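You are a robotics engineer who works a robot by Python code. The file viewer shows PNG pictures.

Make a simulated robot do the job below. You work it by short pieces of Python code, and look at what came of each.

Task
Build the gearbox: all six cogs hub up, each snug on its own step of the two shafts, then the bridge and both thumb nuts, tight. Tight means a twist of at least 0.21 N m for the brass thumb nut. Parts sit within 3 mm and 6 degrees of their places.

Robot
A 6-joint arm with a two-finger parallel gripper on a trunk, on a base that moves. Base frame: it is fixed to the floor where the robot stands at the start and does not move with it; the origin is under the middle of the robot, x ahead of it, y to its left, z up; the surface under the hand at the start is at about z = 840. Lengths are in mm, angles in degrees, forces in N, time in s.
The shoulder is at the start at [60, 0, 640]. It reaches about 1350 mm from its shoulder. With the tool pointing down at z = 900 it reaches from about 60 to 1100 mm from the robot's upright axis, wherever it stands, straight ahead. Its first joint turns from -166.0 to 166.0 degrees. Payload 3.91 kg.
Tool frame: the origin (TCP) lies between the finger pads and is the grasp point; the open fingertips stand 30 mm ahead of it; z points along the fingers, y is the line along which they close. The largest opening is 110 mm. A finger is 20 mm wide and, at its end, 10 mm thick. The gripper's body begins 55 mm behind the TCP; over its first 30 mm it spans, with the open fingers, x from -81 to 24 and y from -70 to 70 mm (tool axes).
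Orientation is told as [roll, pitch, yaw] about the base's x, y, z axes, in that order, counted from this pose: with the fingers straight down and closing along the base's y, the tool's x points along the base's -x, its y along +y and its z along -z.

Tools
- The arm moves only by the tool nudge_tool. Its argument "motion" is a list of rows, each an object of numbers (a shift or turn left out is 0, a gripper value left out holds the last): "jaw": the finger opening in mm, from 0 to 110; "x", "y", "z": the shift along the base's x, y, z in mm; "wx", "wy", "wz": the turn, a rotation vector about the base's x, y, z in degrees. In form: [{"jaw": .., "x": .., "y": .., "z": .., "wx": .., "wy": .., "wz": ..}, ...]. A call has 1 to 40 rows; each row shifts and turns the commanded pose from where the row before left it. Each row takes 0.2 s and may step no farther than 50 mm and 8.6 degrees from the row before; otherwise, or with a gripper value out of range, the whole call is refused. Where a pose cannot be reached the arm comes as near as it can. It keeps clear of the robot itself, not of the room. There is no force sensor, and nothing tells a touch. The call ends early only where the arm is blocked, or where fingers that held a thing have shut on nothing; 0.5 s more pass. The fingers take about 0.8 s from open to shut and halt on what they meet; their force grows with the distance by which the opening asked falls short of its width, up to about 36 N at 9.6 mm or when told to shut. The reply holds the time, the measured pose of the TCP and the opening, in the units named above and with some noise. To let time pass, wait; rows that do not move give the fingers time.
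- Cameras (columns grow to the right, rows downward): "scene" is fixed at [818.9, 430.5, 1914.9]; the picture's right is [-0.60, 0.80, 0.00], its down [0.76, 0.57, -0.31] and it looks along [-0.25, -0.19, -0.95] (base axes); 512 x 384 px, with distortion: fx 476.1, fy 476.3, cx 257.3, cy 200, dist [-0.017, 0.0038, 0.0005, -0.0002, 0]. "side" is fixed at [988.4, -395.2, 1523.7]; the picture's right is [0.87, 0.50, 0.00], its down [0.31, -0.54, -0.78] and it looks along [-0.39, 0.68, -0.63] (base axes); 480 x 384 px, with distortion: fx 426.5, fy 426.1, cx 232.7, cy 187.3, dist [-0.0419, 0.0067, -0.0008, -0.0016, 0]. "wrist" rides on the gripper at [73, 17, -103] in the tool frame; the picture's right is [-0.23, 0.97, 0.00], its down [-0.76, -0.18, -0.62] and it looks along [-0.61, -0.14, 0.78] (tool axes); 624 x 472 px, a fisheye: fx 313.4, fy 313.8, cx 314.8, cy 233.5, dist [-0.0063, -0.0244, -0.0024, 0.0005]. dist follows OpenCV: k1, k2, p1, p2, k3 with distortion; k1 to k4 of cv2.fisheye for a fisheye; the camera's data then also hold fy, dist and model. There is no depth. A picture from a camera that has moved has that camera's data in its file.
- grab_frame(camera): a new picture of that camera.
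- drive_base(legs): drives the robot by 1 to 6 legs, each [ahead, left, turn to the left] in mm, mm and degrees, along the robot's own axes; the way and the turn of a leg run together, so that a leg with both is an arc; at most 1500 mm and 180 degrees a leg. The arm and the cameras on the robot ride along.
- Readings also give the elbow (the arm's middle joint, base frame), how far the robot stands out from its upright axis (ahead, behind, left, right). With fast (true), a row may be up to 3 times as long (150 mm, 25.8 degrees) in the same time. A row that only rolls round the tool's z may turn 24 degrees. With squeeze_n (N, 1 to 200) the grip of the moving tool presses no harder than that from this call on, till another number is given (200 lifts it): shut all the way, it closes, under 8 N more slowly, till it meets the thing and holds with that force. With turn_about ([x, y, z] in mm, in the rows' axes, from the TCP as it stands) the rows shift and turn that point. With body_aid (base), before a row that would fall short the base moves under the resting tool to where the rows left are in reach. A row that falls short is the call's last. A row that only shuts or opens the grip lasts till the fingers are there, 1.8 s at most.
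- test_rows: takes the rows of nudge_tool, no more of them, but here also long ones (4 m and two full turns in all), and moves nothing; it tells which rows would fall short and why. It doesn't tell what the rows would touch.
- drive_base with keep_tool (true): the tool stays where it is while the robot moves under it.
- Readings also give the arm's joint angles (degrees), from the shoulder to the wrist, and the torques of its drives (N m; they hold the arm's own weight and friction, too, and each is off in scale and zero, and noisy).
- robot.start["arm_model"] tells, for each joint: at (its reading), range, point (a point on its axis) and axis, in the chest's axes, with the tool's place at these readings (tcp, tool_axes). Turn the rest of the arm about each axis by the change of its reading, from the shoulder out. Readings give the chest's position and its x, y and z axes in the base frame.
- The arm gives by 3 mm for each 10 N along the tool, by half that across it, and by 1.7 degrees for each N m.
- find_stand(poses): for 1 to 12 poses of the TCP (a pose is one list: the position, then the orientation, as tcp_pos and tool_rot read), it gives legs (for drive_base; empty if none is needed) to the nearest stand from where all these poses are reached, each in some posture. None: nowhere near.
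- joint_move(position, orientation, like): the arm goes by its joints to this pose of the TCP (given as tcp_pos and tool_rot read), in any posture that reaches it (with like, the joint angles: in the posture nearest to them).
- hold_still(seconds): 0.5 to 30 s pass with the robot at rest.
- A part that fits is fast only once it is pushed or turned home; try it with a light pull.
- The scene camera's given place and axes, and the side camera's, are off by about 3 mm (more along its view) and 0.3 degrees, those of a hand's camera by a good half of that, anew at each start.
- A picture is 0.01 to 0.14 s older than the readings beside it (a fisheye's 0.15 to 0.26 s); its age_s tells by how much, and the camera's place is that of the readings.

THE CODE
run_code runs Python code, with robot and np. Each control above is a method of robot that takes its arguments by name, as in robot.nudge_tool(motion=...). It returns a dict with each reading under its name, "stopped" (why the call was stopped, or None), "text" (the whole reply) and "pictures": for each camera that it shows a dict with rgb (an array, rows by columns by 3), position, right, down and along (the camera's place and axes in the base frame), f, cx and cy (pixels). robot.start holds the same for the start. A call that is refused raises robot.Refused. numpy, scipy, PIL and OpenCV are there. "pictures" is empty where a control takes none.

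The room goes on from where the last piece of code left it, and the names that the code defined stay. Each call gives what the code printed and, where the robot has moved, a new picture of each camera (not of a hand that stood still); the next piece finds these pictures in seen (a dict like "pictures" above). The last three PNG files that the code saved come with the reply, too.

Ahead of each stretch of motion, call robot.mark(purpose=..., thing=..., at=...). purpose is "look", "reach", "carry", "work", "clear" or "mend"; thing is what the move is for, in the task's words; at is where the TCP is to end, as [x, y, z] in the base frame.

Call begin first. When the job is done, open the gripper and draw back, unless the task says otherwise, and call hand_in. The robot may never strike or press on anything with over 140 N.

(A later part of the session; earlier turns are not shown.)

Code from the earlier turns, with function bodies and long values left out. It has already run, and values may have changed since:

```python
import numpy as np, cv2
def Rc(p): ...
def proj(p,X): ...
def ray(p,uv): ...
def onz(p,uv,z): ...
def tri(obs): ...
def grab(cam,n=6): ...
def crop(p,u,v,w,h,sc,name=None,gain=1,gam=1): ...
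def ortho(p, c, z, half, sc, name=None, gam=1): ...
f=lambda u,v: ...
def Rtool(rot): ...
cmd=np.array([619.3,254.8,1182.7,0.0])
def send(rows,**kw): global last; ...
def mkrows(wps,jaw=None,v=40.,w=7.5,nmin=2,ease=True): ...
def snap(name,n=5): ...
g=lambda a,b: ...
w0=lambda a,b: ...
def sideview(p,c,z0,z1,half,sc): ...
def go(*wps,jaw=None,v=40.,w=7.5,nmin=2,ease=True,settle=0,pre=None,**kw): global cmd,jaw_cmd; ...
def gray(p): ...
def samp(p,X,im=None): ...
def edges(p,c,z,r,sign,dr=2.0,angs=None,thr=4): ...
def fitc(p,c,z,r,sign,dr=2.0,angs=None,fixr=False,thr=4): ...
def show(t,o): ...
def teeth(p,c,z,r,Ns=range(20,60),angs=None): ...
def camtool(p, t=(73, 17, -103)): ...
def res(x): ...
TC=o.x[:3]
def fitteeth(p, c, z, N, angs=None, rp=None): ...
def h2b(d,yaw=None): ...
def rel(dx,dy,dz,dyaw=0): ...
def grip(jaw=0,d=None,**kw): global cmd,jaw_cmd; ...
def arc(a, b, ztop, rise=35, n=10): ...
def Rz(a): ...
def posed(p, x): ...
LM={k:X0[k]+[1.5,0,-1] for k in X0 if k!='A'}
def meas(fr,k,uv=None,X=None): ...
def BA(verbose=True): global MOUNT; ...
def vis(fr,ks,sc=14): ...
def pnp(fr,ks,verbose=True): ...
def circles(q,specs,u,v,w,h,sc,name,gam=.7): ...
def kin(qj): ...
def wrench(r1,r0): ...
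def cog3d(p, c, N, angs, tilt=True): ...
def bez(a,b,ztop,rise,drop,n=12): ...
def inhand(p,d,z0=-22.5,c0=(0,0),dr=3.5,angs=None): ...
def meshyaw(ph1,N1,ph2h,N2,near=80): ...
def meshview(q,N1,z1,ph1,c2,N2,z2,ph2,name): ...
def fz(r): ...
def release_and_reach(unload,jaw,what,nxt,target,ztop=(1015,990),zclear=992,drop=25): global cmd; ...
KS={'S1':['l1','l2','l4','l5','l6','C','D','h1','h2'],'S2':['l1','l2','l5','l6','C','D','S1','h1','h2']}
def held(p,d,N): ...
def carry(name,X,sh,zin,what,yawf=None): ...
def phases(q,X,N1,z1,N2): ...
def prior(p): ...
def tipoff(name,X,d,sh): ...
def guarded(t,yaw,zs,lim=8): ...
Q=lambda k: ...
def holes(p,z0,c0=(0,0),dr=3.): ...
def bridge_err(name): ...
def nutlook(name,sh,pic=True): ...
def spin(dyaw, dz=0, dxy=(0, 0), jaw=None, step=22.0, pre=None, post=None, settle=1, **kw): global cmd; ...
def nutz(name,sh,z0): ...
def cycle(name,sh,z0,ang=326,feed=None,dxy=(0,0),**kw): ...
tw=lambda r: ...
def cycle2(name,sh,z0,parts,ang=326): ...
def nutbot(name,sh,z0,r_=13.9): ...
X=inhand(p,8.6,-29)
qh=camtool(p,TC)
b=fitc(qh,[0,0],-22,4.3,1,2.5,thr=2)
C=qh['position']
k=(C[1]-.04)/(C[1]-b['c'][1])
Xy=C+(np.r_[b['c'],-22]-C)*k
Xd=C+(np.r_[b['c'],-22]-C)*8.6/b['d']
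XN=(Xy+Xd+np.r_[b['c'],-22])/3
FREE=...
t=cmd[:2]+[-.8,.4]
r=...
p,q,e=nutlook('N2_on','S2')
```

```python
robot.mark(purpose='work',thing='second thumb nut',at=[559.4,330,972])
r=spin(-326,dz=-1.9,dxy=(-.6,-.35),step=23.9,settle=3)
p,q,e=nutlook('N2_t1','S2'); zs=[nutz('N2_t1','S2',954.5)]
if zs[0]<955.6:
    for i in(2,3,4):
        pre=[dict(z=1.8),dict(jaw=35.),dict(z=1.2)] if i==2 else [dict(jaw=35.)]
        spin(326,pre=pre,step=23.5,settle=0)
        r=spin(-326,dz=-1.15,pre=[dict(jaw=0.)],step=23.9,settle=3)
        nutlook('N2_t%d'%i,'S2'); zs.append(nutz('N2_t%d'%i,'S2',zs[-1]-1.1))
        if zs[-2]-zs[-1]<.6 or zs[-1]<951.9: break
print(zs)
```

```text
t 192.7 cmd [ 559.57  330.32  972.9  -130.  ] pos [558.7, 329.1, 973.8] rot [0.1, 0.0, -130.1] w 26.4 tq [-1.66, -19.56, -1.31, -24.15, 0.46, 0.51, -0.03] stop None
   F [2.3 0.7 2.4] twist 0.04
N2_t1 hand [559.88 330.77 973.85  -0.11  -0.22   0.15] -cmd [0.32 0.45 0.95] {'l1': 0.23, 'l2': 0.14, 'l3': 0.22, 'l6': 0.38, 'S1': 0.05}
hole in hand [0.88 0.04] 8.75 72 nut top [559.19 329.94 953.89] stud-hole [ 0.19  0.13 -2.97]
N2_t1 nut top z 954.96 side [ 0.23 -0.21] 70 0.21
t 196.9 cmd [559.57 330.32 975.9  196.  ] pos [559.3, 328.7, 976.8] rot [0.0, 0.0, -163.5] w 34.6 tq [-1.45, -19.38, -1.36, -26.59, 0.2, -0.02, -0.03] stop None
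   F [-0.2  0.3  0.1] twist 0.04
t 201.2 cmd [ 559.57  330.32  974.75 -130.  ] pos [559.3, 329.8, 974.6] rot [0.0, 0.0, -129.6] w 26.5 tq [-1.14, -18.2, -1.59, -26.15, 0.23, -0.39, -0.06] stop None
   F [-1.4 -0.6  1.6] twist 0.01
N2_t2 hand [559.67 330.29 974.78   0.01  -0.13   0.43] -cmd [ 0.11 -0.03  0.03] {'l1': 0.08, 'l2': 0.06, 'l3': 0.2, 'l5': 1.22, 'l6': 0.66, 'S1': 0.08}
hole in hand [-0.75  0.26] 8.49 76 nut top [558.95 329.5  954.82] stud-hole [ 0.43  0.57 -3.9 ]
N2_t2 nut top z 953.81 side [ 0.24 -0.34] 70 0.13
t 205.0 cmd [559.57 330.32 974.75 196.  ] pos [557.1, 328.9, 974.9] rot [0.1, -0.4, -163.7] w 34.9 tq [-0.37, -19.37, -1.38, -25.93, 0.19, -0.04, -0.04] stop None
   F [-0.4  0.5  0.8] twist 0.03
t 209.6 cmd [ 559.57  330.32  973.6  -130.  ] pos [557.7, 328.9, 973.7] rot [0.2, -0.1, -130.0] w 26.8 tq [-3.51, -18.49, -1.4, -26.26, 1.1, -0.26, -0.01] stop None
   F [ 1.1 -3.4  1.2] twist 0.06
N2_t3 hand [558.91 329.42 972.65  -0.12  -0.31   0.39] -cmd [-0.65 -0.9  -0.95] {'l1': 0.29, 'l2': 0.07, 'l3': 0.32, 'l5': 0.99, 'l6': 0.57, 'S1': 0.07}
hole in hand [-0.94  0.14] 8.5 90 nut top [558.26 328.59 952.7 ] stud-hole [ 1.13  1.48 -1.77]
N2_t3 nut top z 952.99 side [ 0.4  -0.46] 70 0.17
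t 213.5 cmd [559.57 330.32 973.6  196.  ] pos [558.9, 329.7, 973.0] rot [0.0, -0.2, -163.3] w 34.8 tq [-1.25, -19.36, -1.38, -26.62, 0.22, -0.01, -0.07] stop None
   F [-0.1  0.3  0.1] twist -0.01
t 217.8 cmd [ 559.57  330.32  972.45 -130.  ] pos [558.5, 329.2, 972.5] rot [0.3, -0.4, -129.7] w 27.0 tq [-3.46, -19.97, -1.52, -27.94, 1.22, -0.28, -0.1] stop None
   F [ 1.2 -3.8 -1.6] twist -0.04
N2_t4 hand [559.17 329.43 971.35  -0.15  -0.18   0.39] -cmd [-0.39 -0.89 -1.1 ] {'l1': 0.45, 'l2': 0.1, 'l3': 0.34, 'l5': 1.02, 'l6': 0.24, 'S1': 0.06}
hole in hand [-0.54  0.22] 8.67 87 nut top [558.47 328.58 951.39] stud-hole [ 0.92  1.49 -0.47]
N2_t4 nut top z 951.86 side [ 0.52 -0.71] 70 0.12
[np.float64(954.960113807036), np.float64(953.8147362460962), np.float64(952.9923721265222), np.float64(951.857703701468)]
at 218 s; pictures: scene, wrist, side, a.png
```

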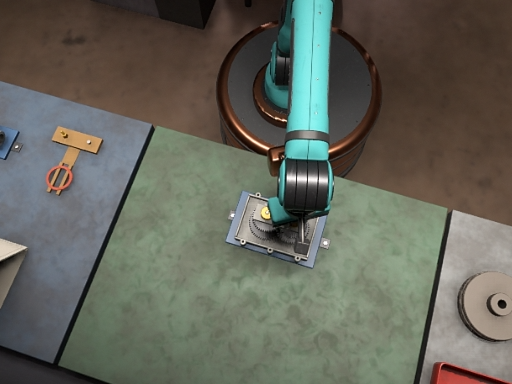

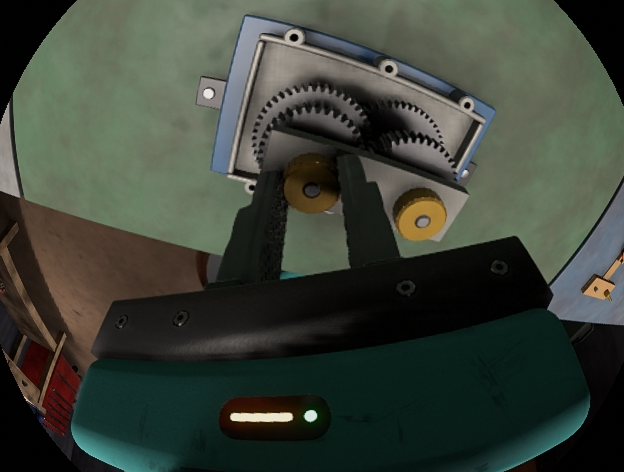

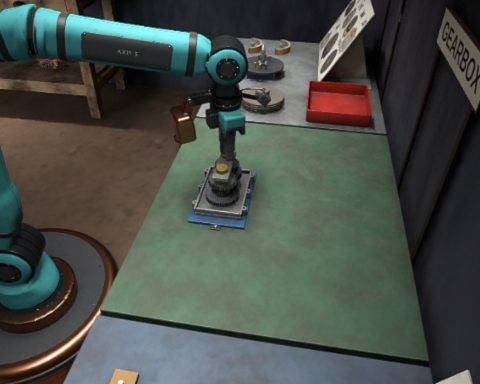

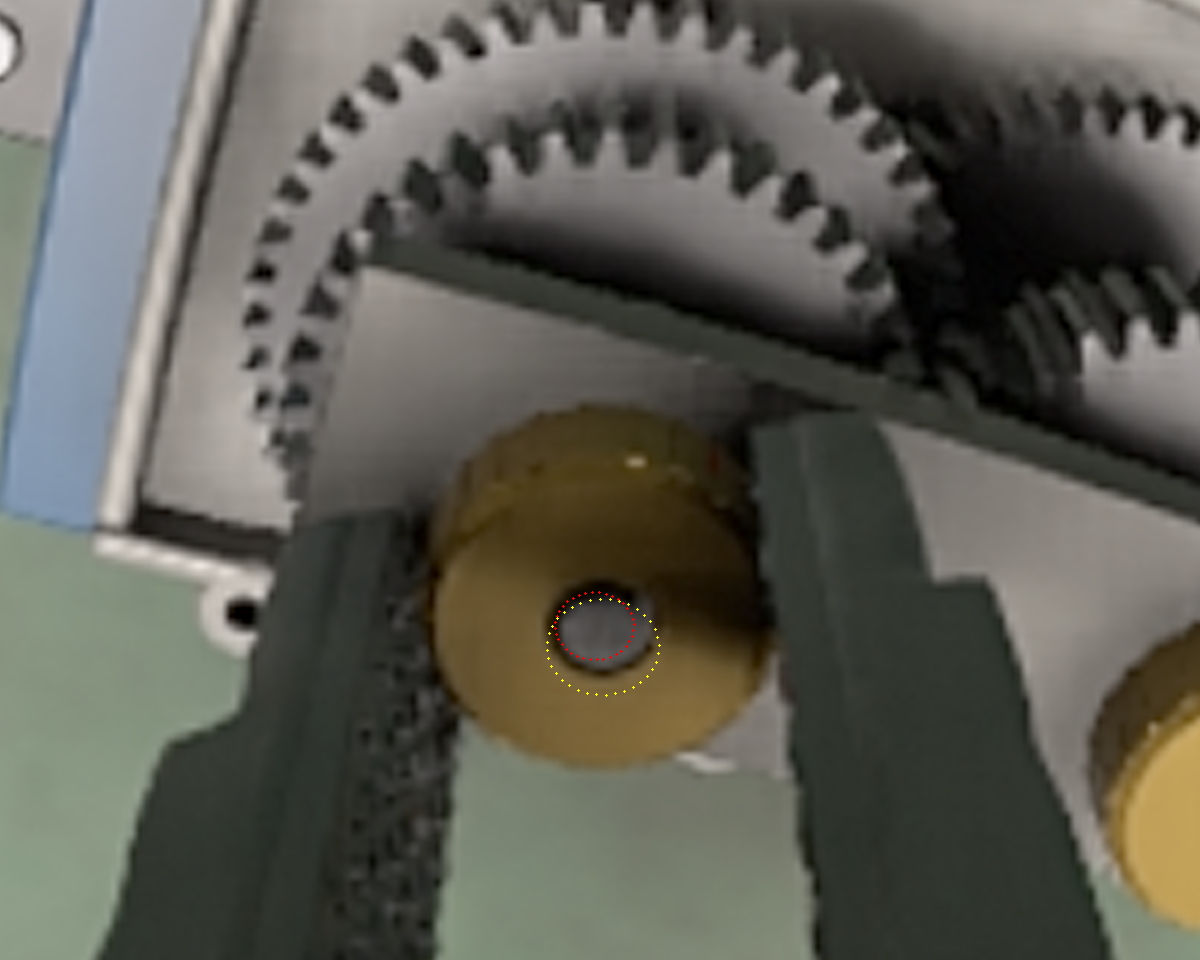

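```python
tw=lambda r:r['joint torques'][6]+.064
lag=lambda r:round((r['tool_rot'][2]-cmd[3]+180)%360-180,2)
spin(326,dxy=(0,-.4),pre=[dict(jaw=35.)],step=23.5,settle=0)
r=spin(-100,dz=-.3,pre=[dict(jaw=0.)],step=20,settle=1,squeeze_n=200); print('   lag',lag(r))
while abs(tw(r))<.1 and r['grip_width']<26.7 and cmd[3]>-90:
    r=spin(-37,dz=-.1,step=15,settle=1); print('   lag',lag(r))
```

```text
t 222.1 cmd [559.57 329.92 972.45 196.  ] pos [561.0, 328.4, 972.1] rot [0.1, 0.0, -163.8] w 34.8 tq [-0.86, -19.15, -1.34, -25.98, 0.53, -0.07, -0.09] stop None
   F [ 0.3 -0.7  1. ] twist -0.02
t 224.3 cmd [559.57 329.92 972.15  96.  ] pos [560.7, 328.2, 971.9] rot [0.2, 0.1, 96.3] w 26.7 tq [-1.53, -20.01, -1.45, -24.56, 0.43, 0.18, -0.05] stop None
   F [1.1 0.1 1.8] twist 0.01
   lag 0.3
at 224 s; pictures: scene, wrist, side
```

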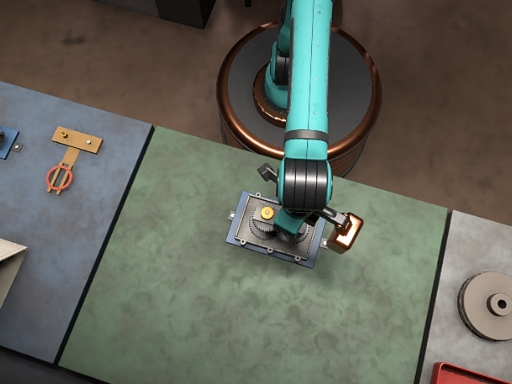

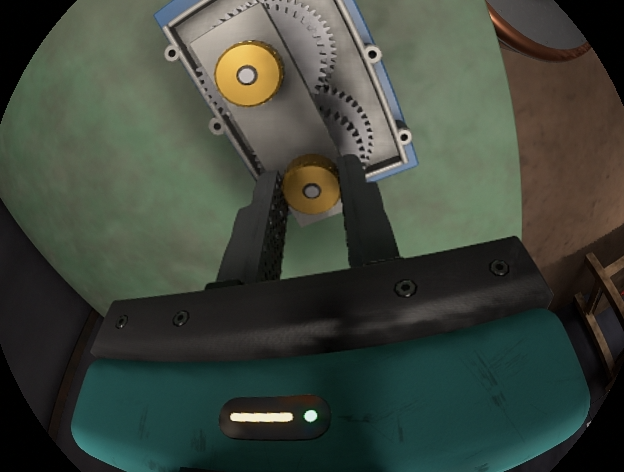

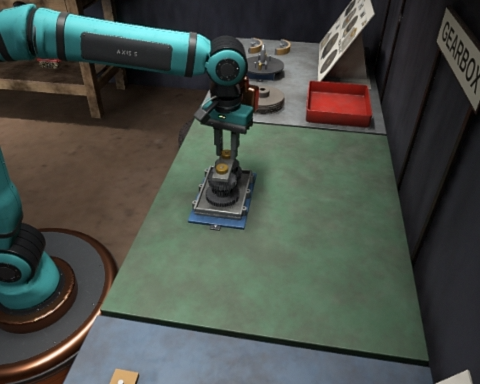

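```python
w0_=r['grip_width']
while cmd[3]>-70:
    r=spin(-39,dz=-.1,step=16,settle=1); print('   lag',lag(r))
    if abs(tw(r))>.1 or r['grip_width']>w0_+.2: break
    w0_=r['grip_width']
p,q,e=nutlook('N2_t5','S2'); nutz('N2_t5','S2',950.5); nutz('N2_t5','S1',950.5)
```

```text
t 225.4 cmd [559.57 329.92 972.05  57.  ] pos [559.7, 328.1, 971.8] rot [0.2, 0.1, 57.5] w 26.7 tq [-1.32, -20.04, -1.34, -28.57, 0.42, -0.45, 0.13] stop None
   F [-1.3 -1.3 -2.3] twist 0.2
   lag 0.5
N2_t5 hand [558.93 329.21 971.8    0.15   0.22   1.74] -cmd [-0.64 -0.71 -0.25] {'l4': 0.09, 'l5': 0.03, 'l6': 0.14, 'S1': 0.03}
hole in hand [-0.08  0.11] 8.62 90 nut top [559.49 330.16 951.85] stud-hole [-0.11 -0.09 -0.92]
N2_t5 nut top z 950.68 side [-0.15  0.12] 70 0.23
N2_t5 nut top z 950.4 side [-0.01 -0.76] 70 0.15
at 225 s; pictures: scene, wrist, side, a.png
```

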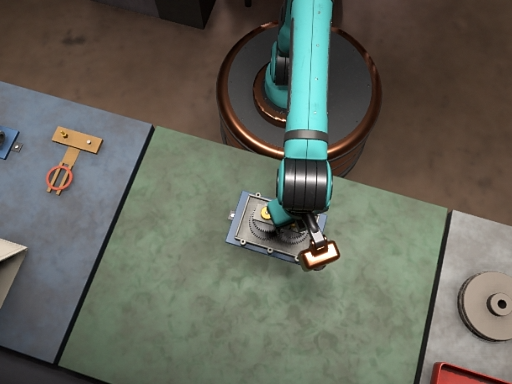

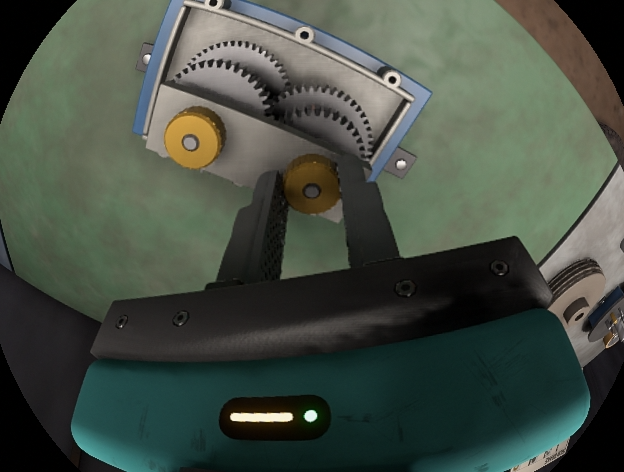

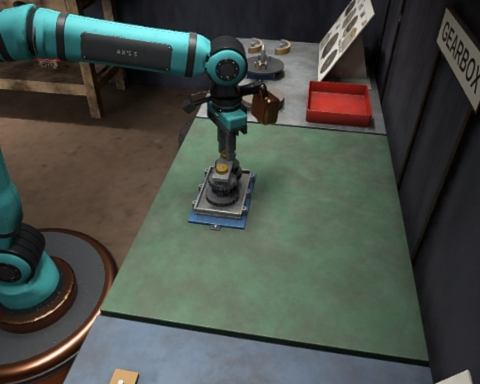

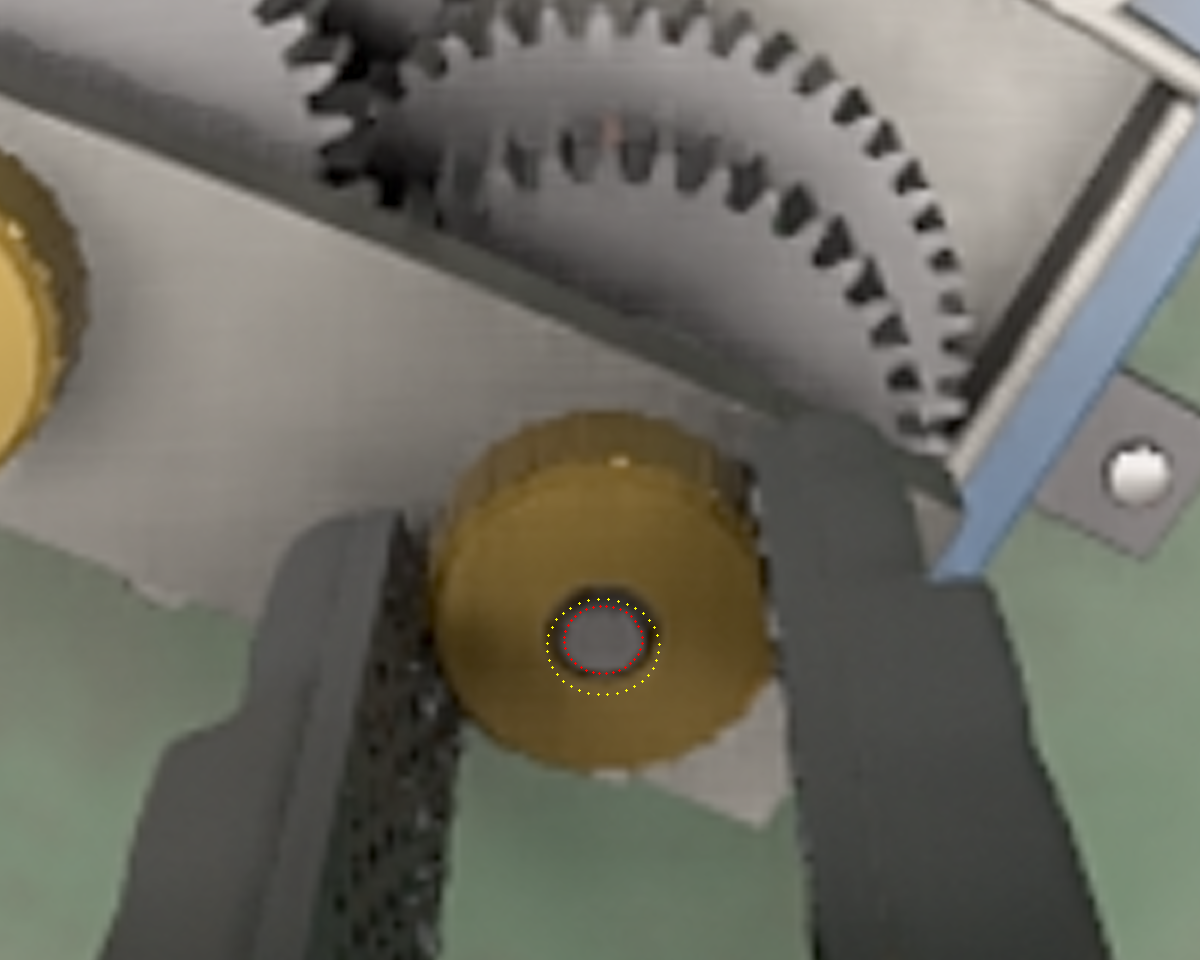

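```python
r=spin(-30,step=8,settle=0); print('   lag',lag(r))
```

```text
t 227.1 cmd [559.57 329.92 972.05  27.  ] pos [559.8, 330.9, 973.0] rot [0.0, 0.4, 27.8] w 26.2 tq [-1.02, -21.98, -1.53, -28.42, 0.64, -0.22, 0.08] stop None
   F [ 0.  -1.4 -3.6] twist 0.15
   lag 0.8
at 227 s; pictures: scene, wrist, side
```

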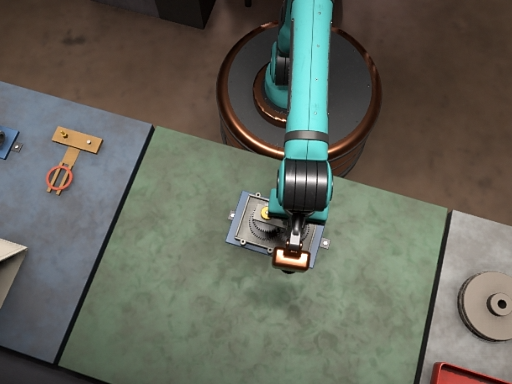

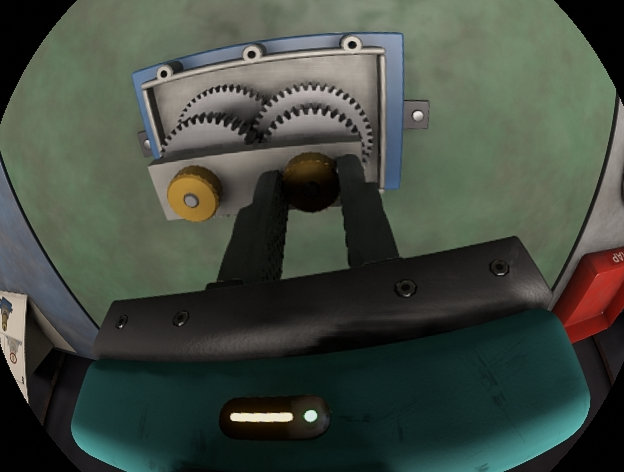

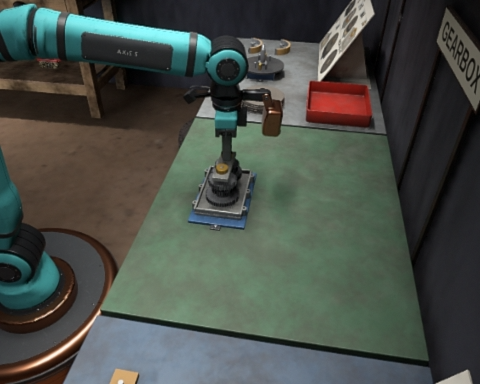

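```python
r=spin(-7,step=4,settle=0); print('   lag',lag(r))
```

```text
t 228.1 cmd [559.57 329.92 972.05  20.  ] pos [558.0, 329.2, 972.0] rot [-0.3, 0.0, 20.9] w 26.8 tq [-3.78, -20.86, -1.45, -27.16, 1.12, 0.02, 0.17] stop None
   F [ 2.2 -2.8 -1.5] twist 0.24
   lag 0.9
at 228 s; pictures: scene, wrist, side
```

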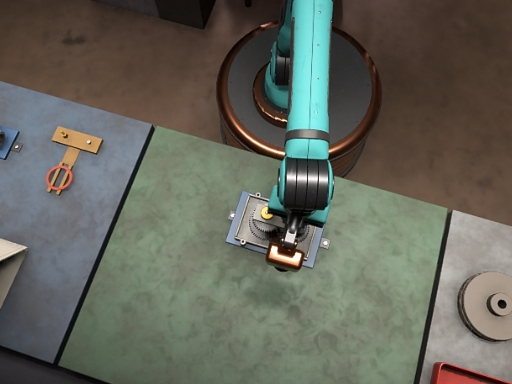

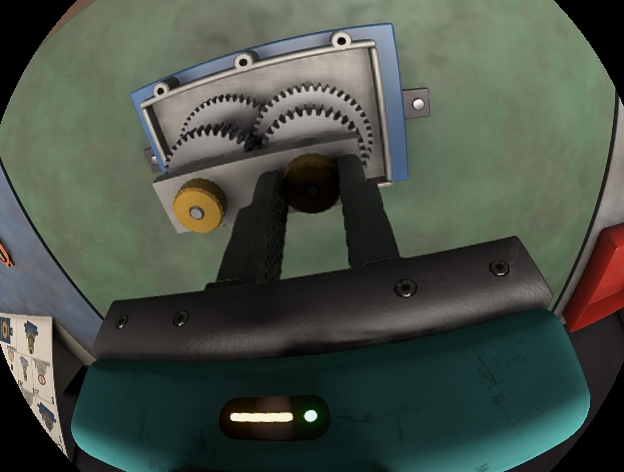

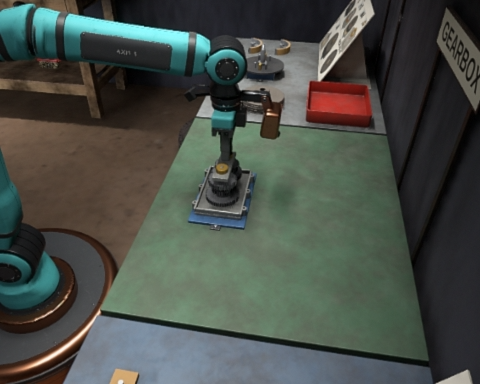

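```python
r=spin(-27.5,step=8,settle=0); print('   lag',lag(r))
```

```text
t 229.4 cmd [559.57 329.92 972.05  -7.5 ] pos [555.7, 330.3, 973.6] rot [0.0, -0.2, -6.4] w 26.3 tq [-0.85, -19.81, -1.45, -28.46, 0.65, -0.44, 0.22] stop None
   F [-0.8 -1.9 -2. ] twist 0.29
   lag 1.1
at 229 s; pictures: scene, wrist, side
```

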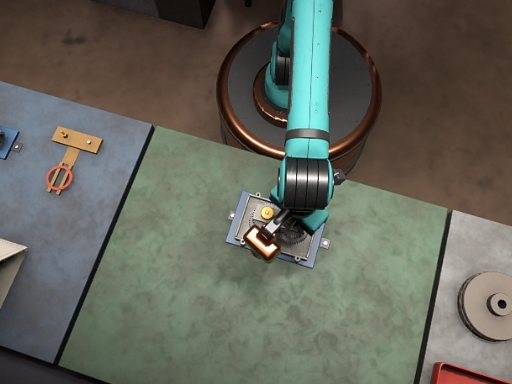

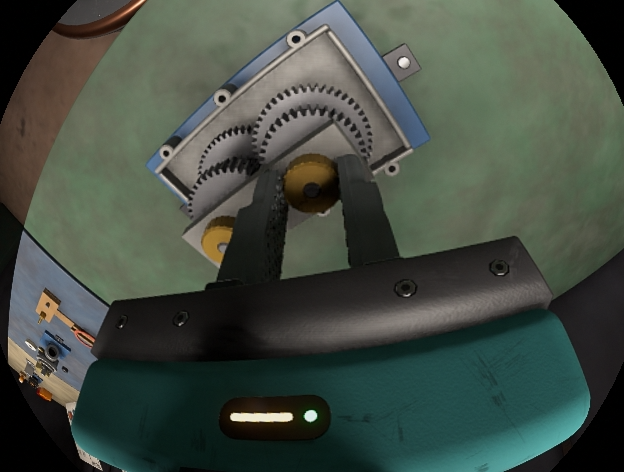

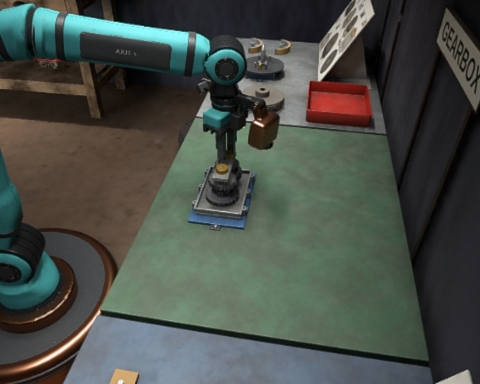

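```python
robot.mark(purpose='clear',thing='second thumb nut',at=[480,320,1100])
r=go([cmd[0],cmd[1],1010,cmd[3]],[545,328,1050,-4],[480,320,1100,0],jaw=90,pre=[dict(jaw=46.),dict(x=0.,jaw=46.)][:1],v=28,settle=3) if False else None
cmd=cmd+[0,0,30,0]
r=go([552,329,1040,-5],[480,320,1100,0],jaw=90,pre=[dict(jaw=46.),dict(z=10.),dict(z=20.)],v=30,settle=3)
p=snap('end'); q=pnp('end',KS['N']+['S1','S2']); nutz('end','S1',950.5); nutz('end','S2',950.5)
u=proj(q,[569,301,910])[0]; crop(p,u[0],u[1],220,170,6,'a.png',gam=.8)
crop(grab('side',6),224,185,90,90,11,'b.png',gam=.8);
```

```text
t 232.2 cmd [ 480.  320. 1100.    0.] pos [476.7, 319.4, 1103.2] rot [0.1, -0.2, 0.3] w 90.0 tq [-0.7, -13.66, -1.54, -26.29, 0.22, -0.21, -0.05] stop None
end hand [ 478.38  321.29 1102.46    0.22   -0.05   -0.01] -cmd [-1.62  1.29  2.46] {'l3': 0.17, 'l4': 0.18, 'l5': 0.07, 'l6': 0.15, 'S1': 0.21, 'S2': 0.15}
end nut top z 950.7 side [0.41 0.36] 70 0.16
end nut top z 950.33 side [0.03 0.37] 70 0.15
at 232 s; pictures: scene, wrist, side, a.png, b.png
```

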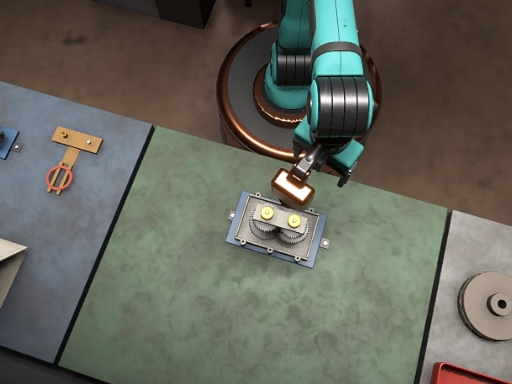

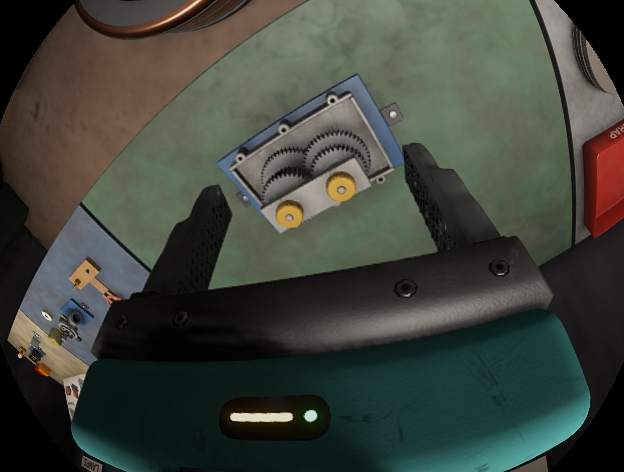

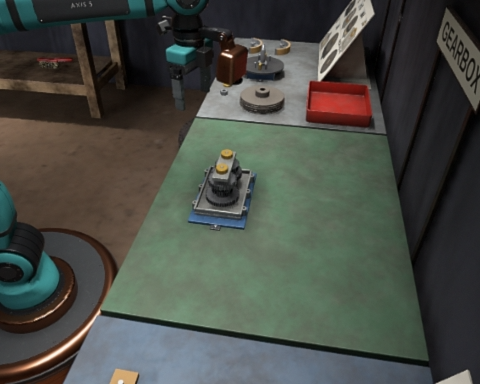

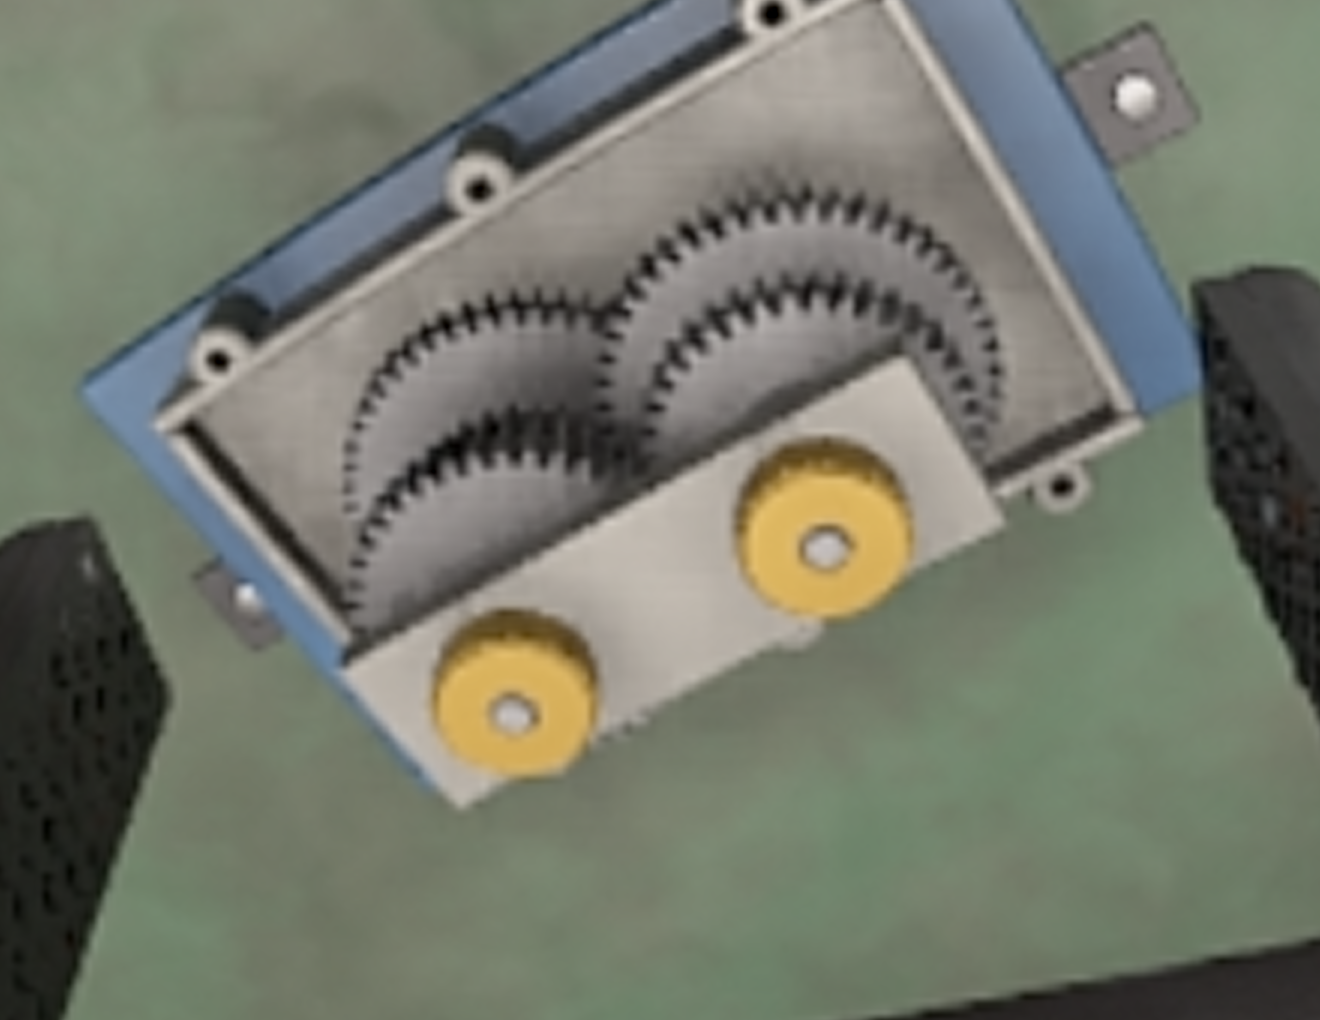

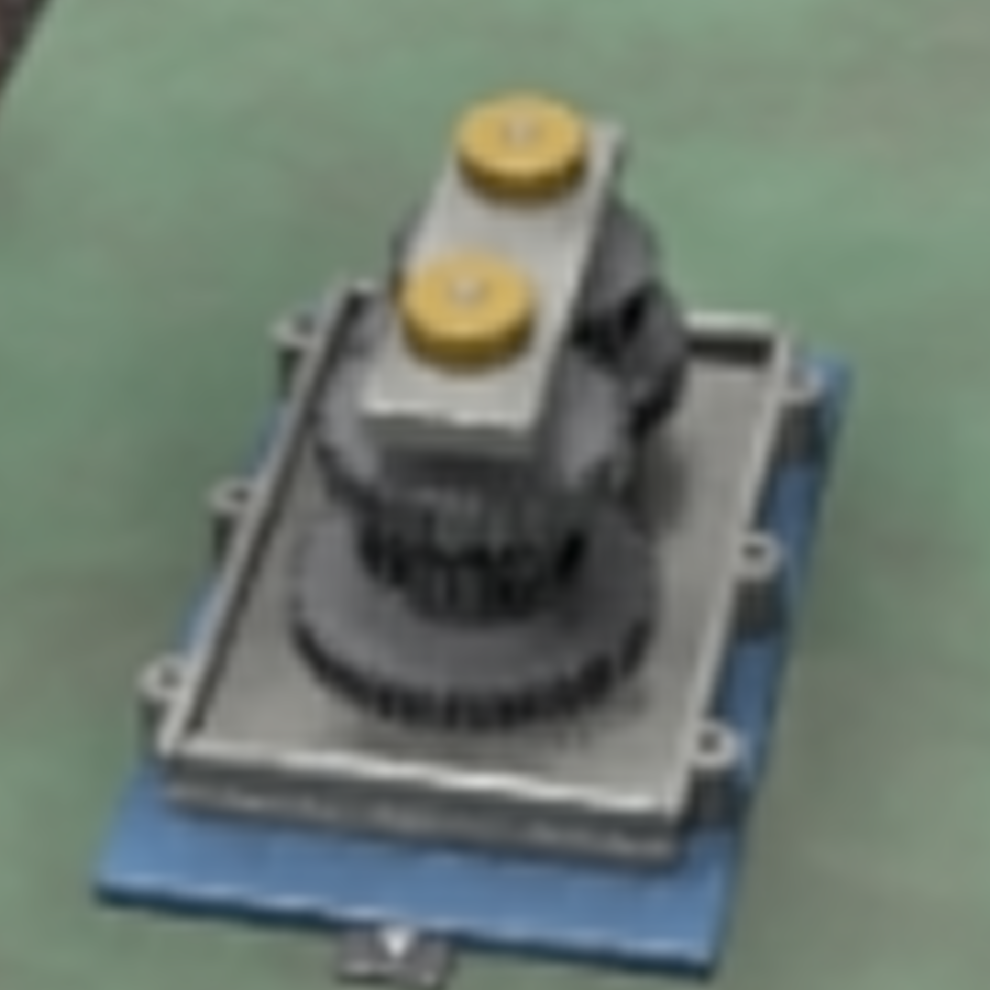

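Request:
hand_in()

```text
Handed in.
```

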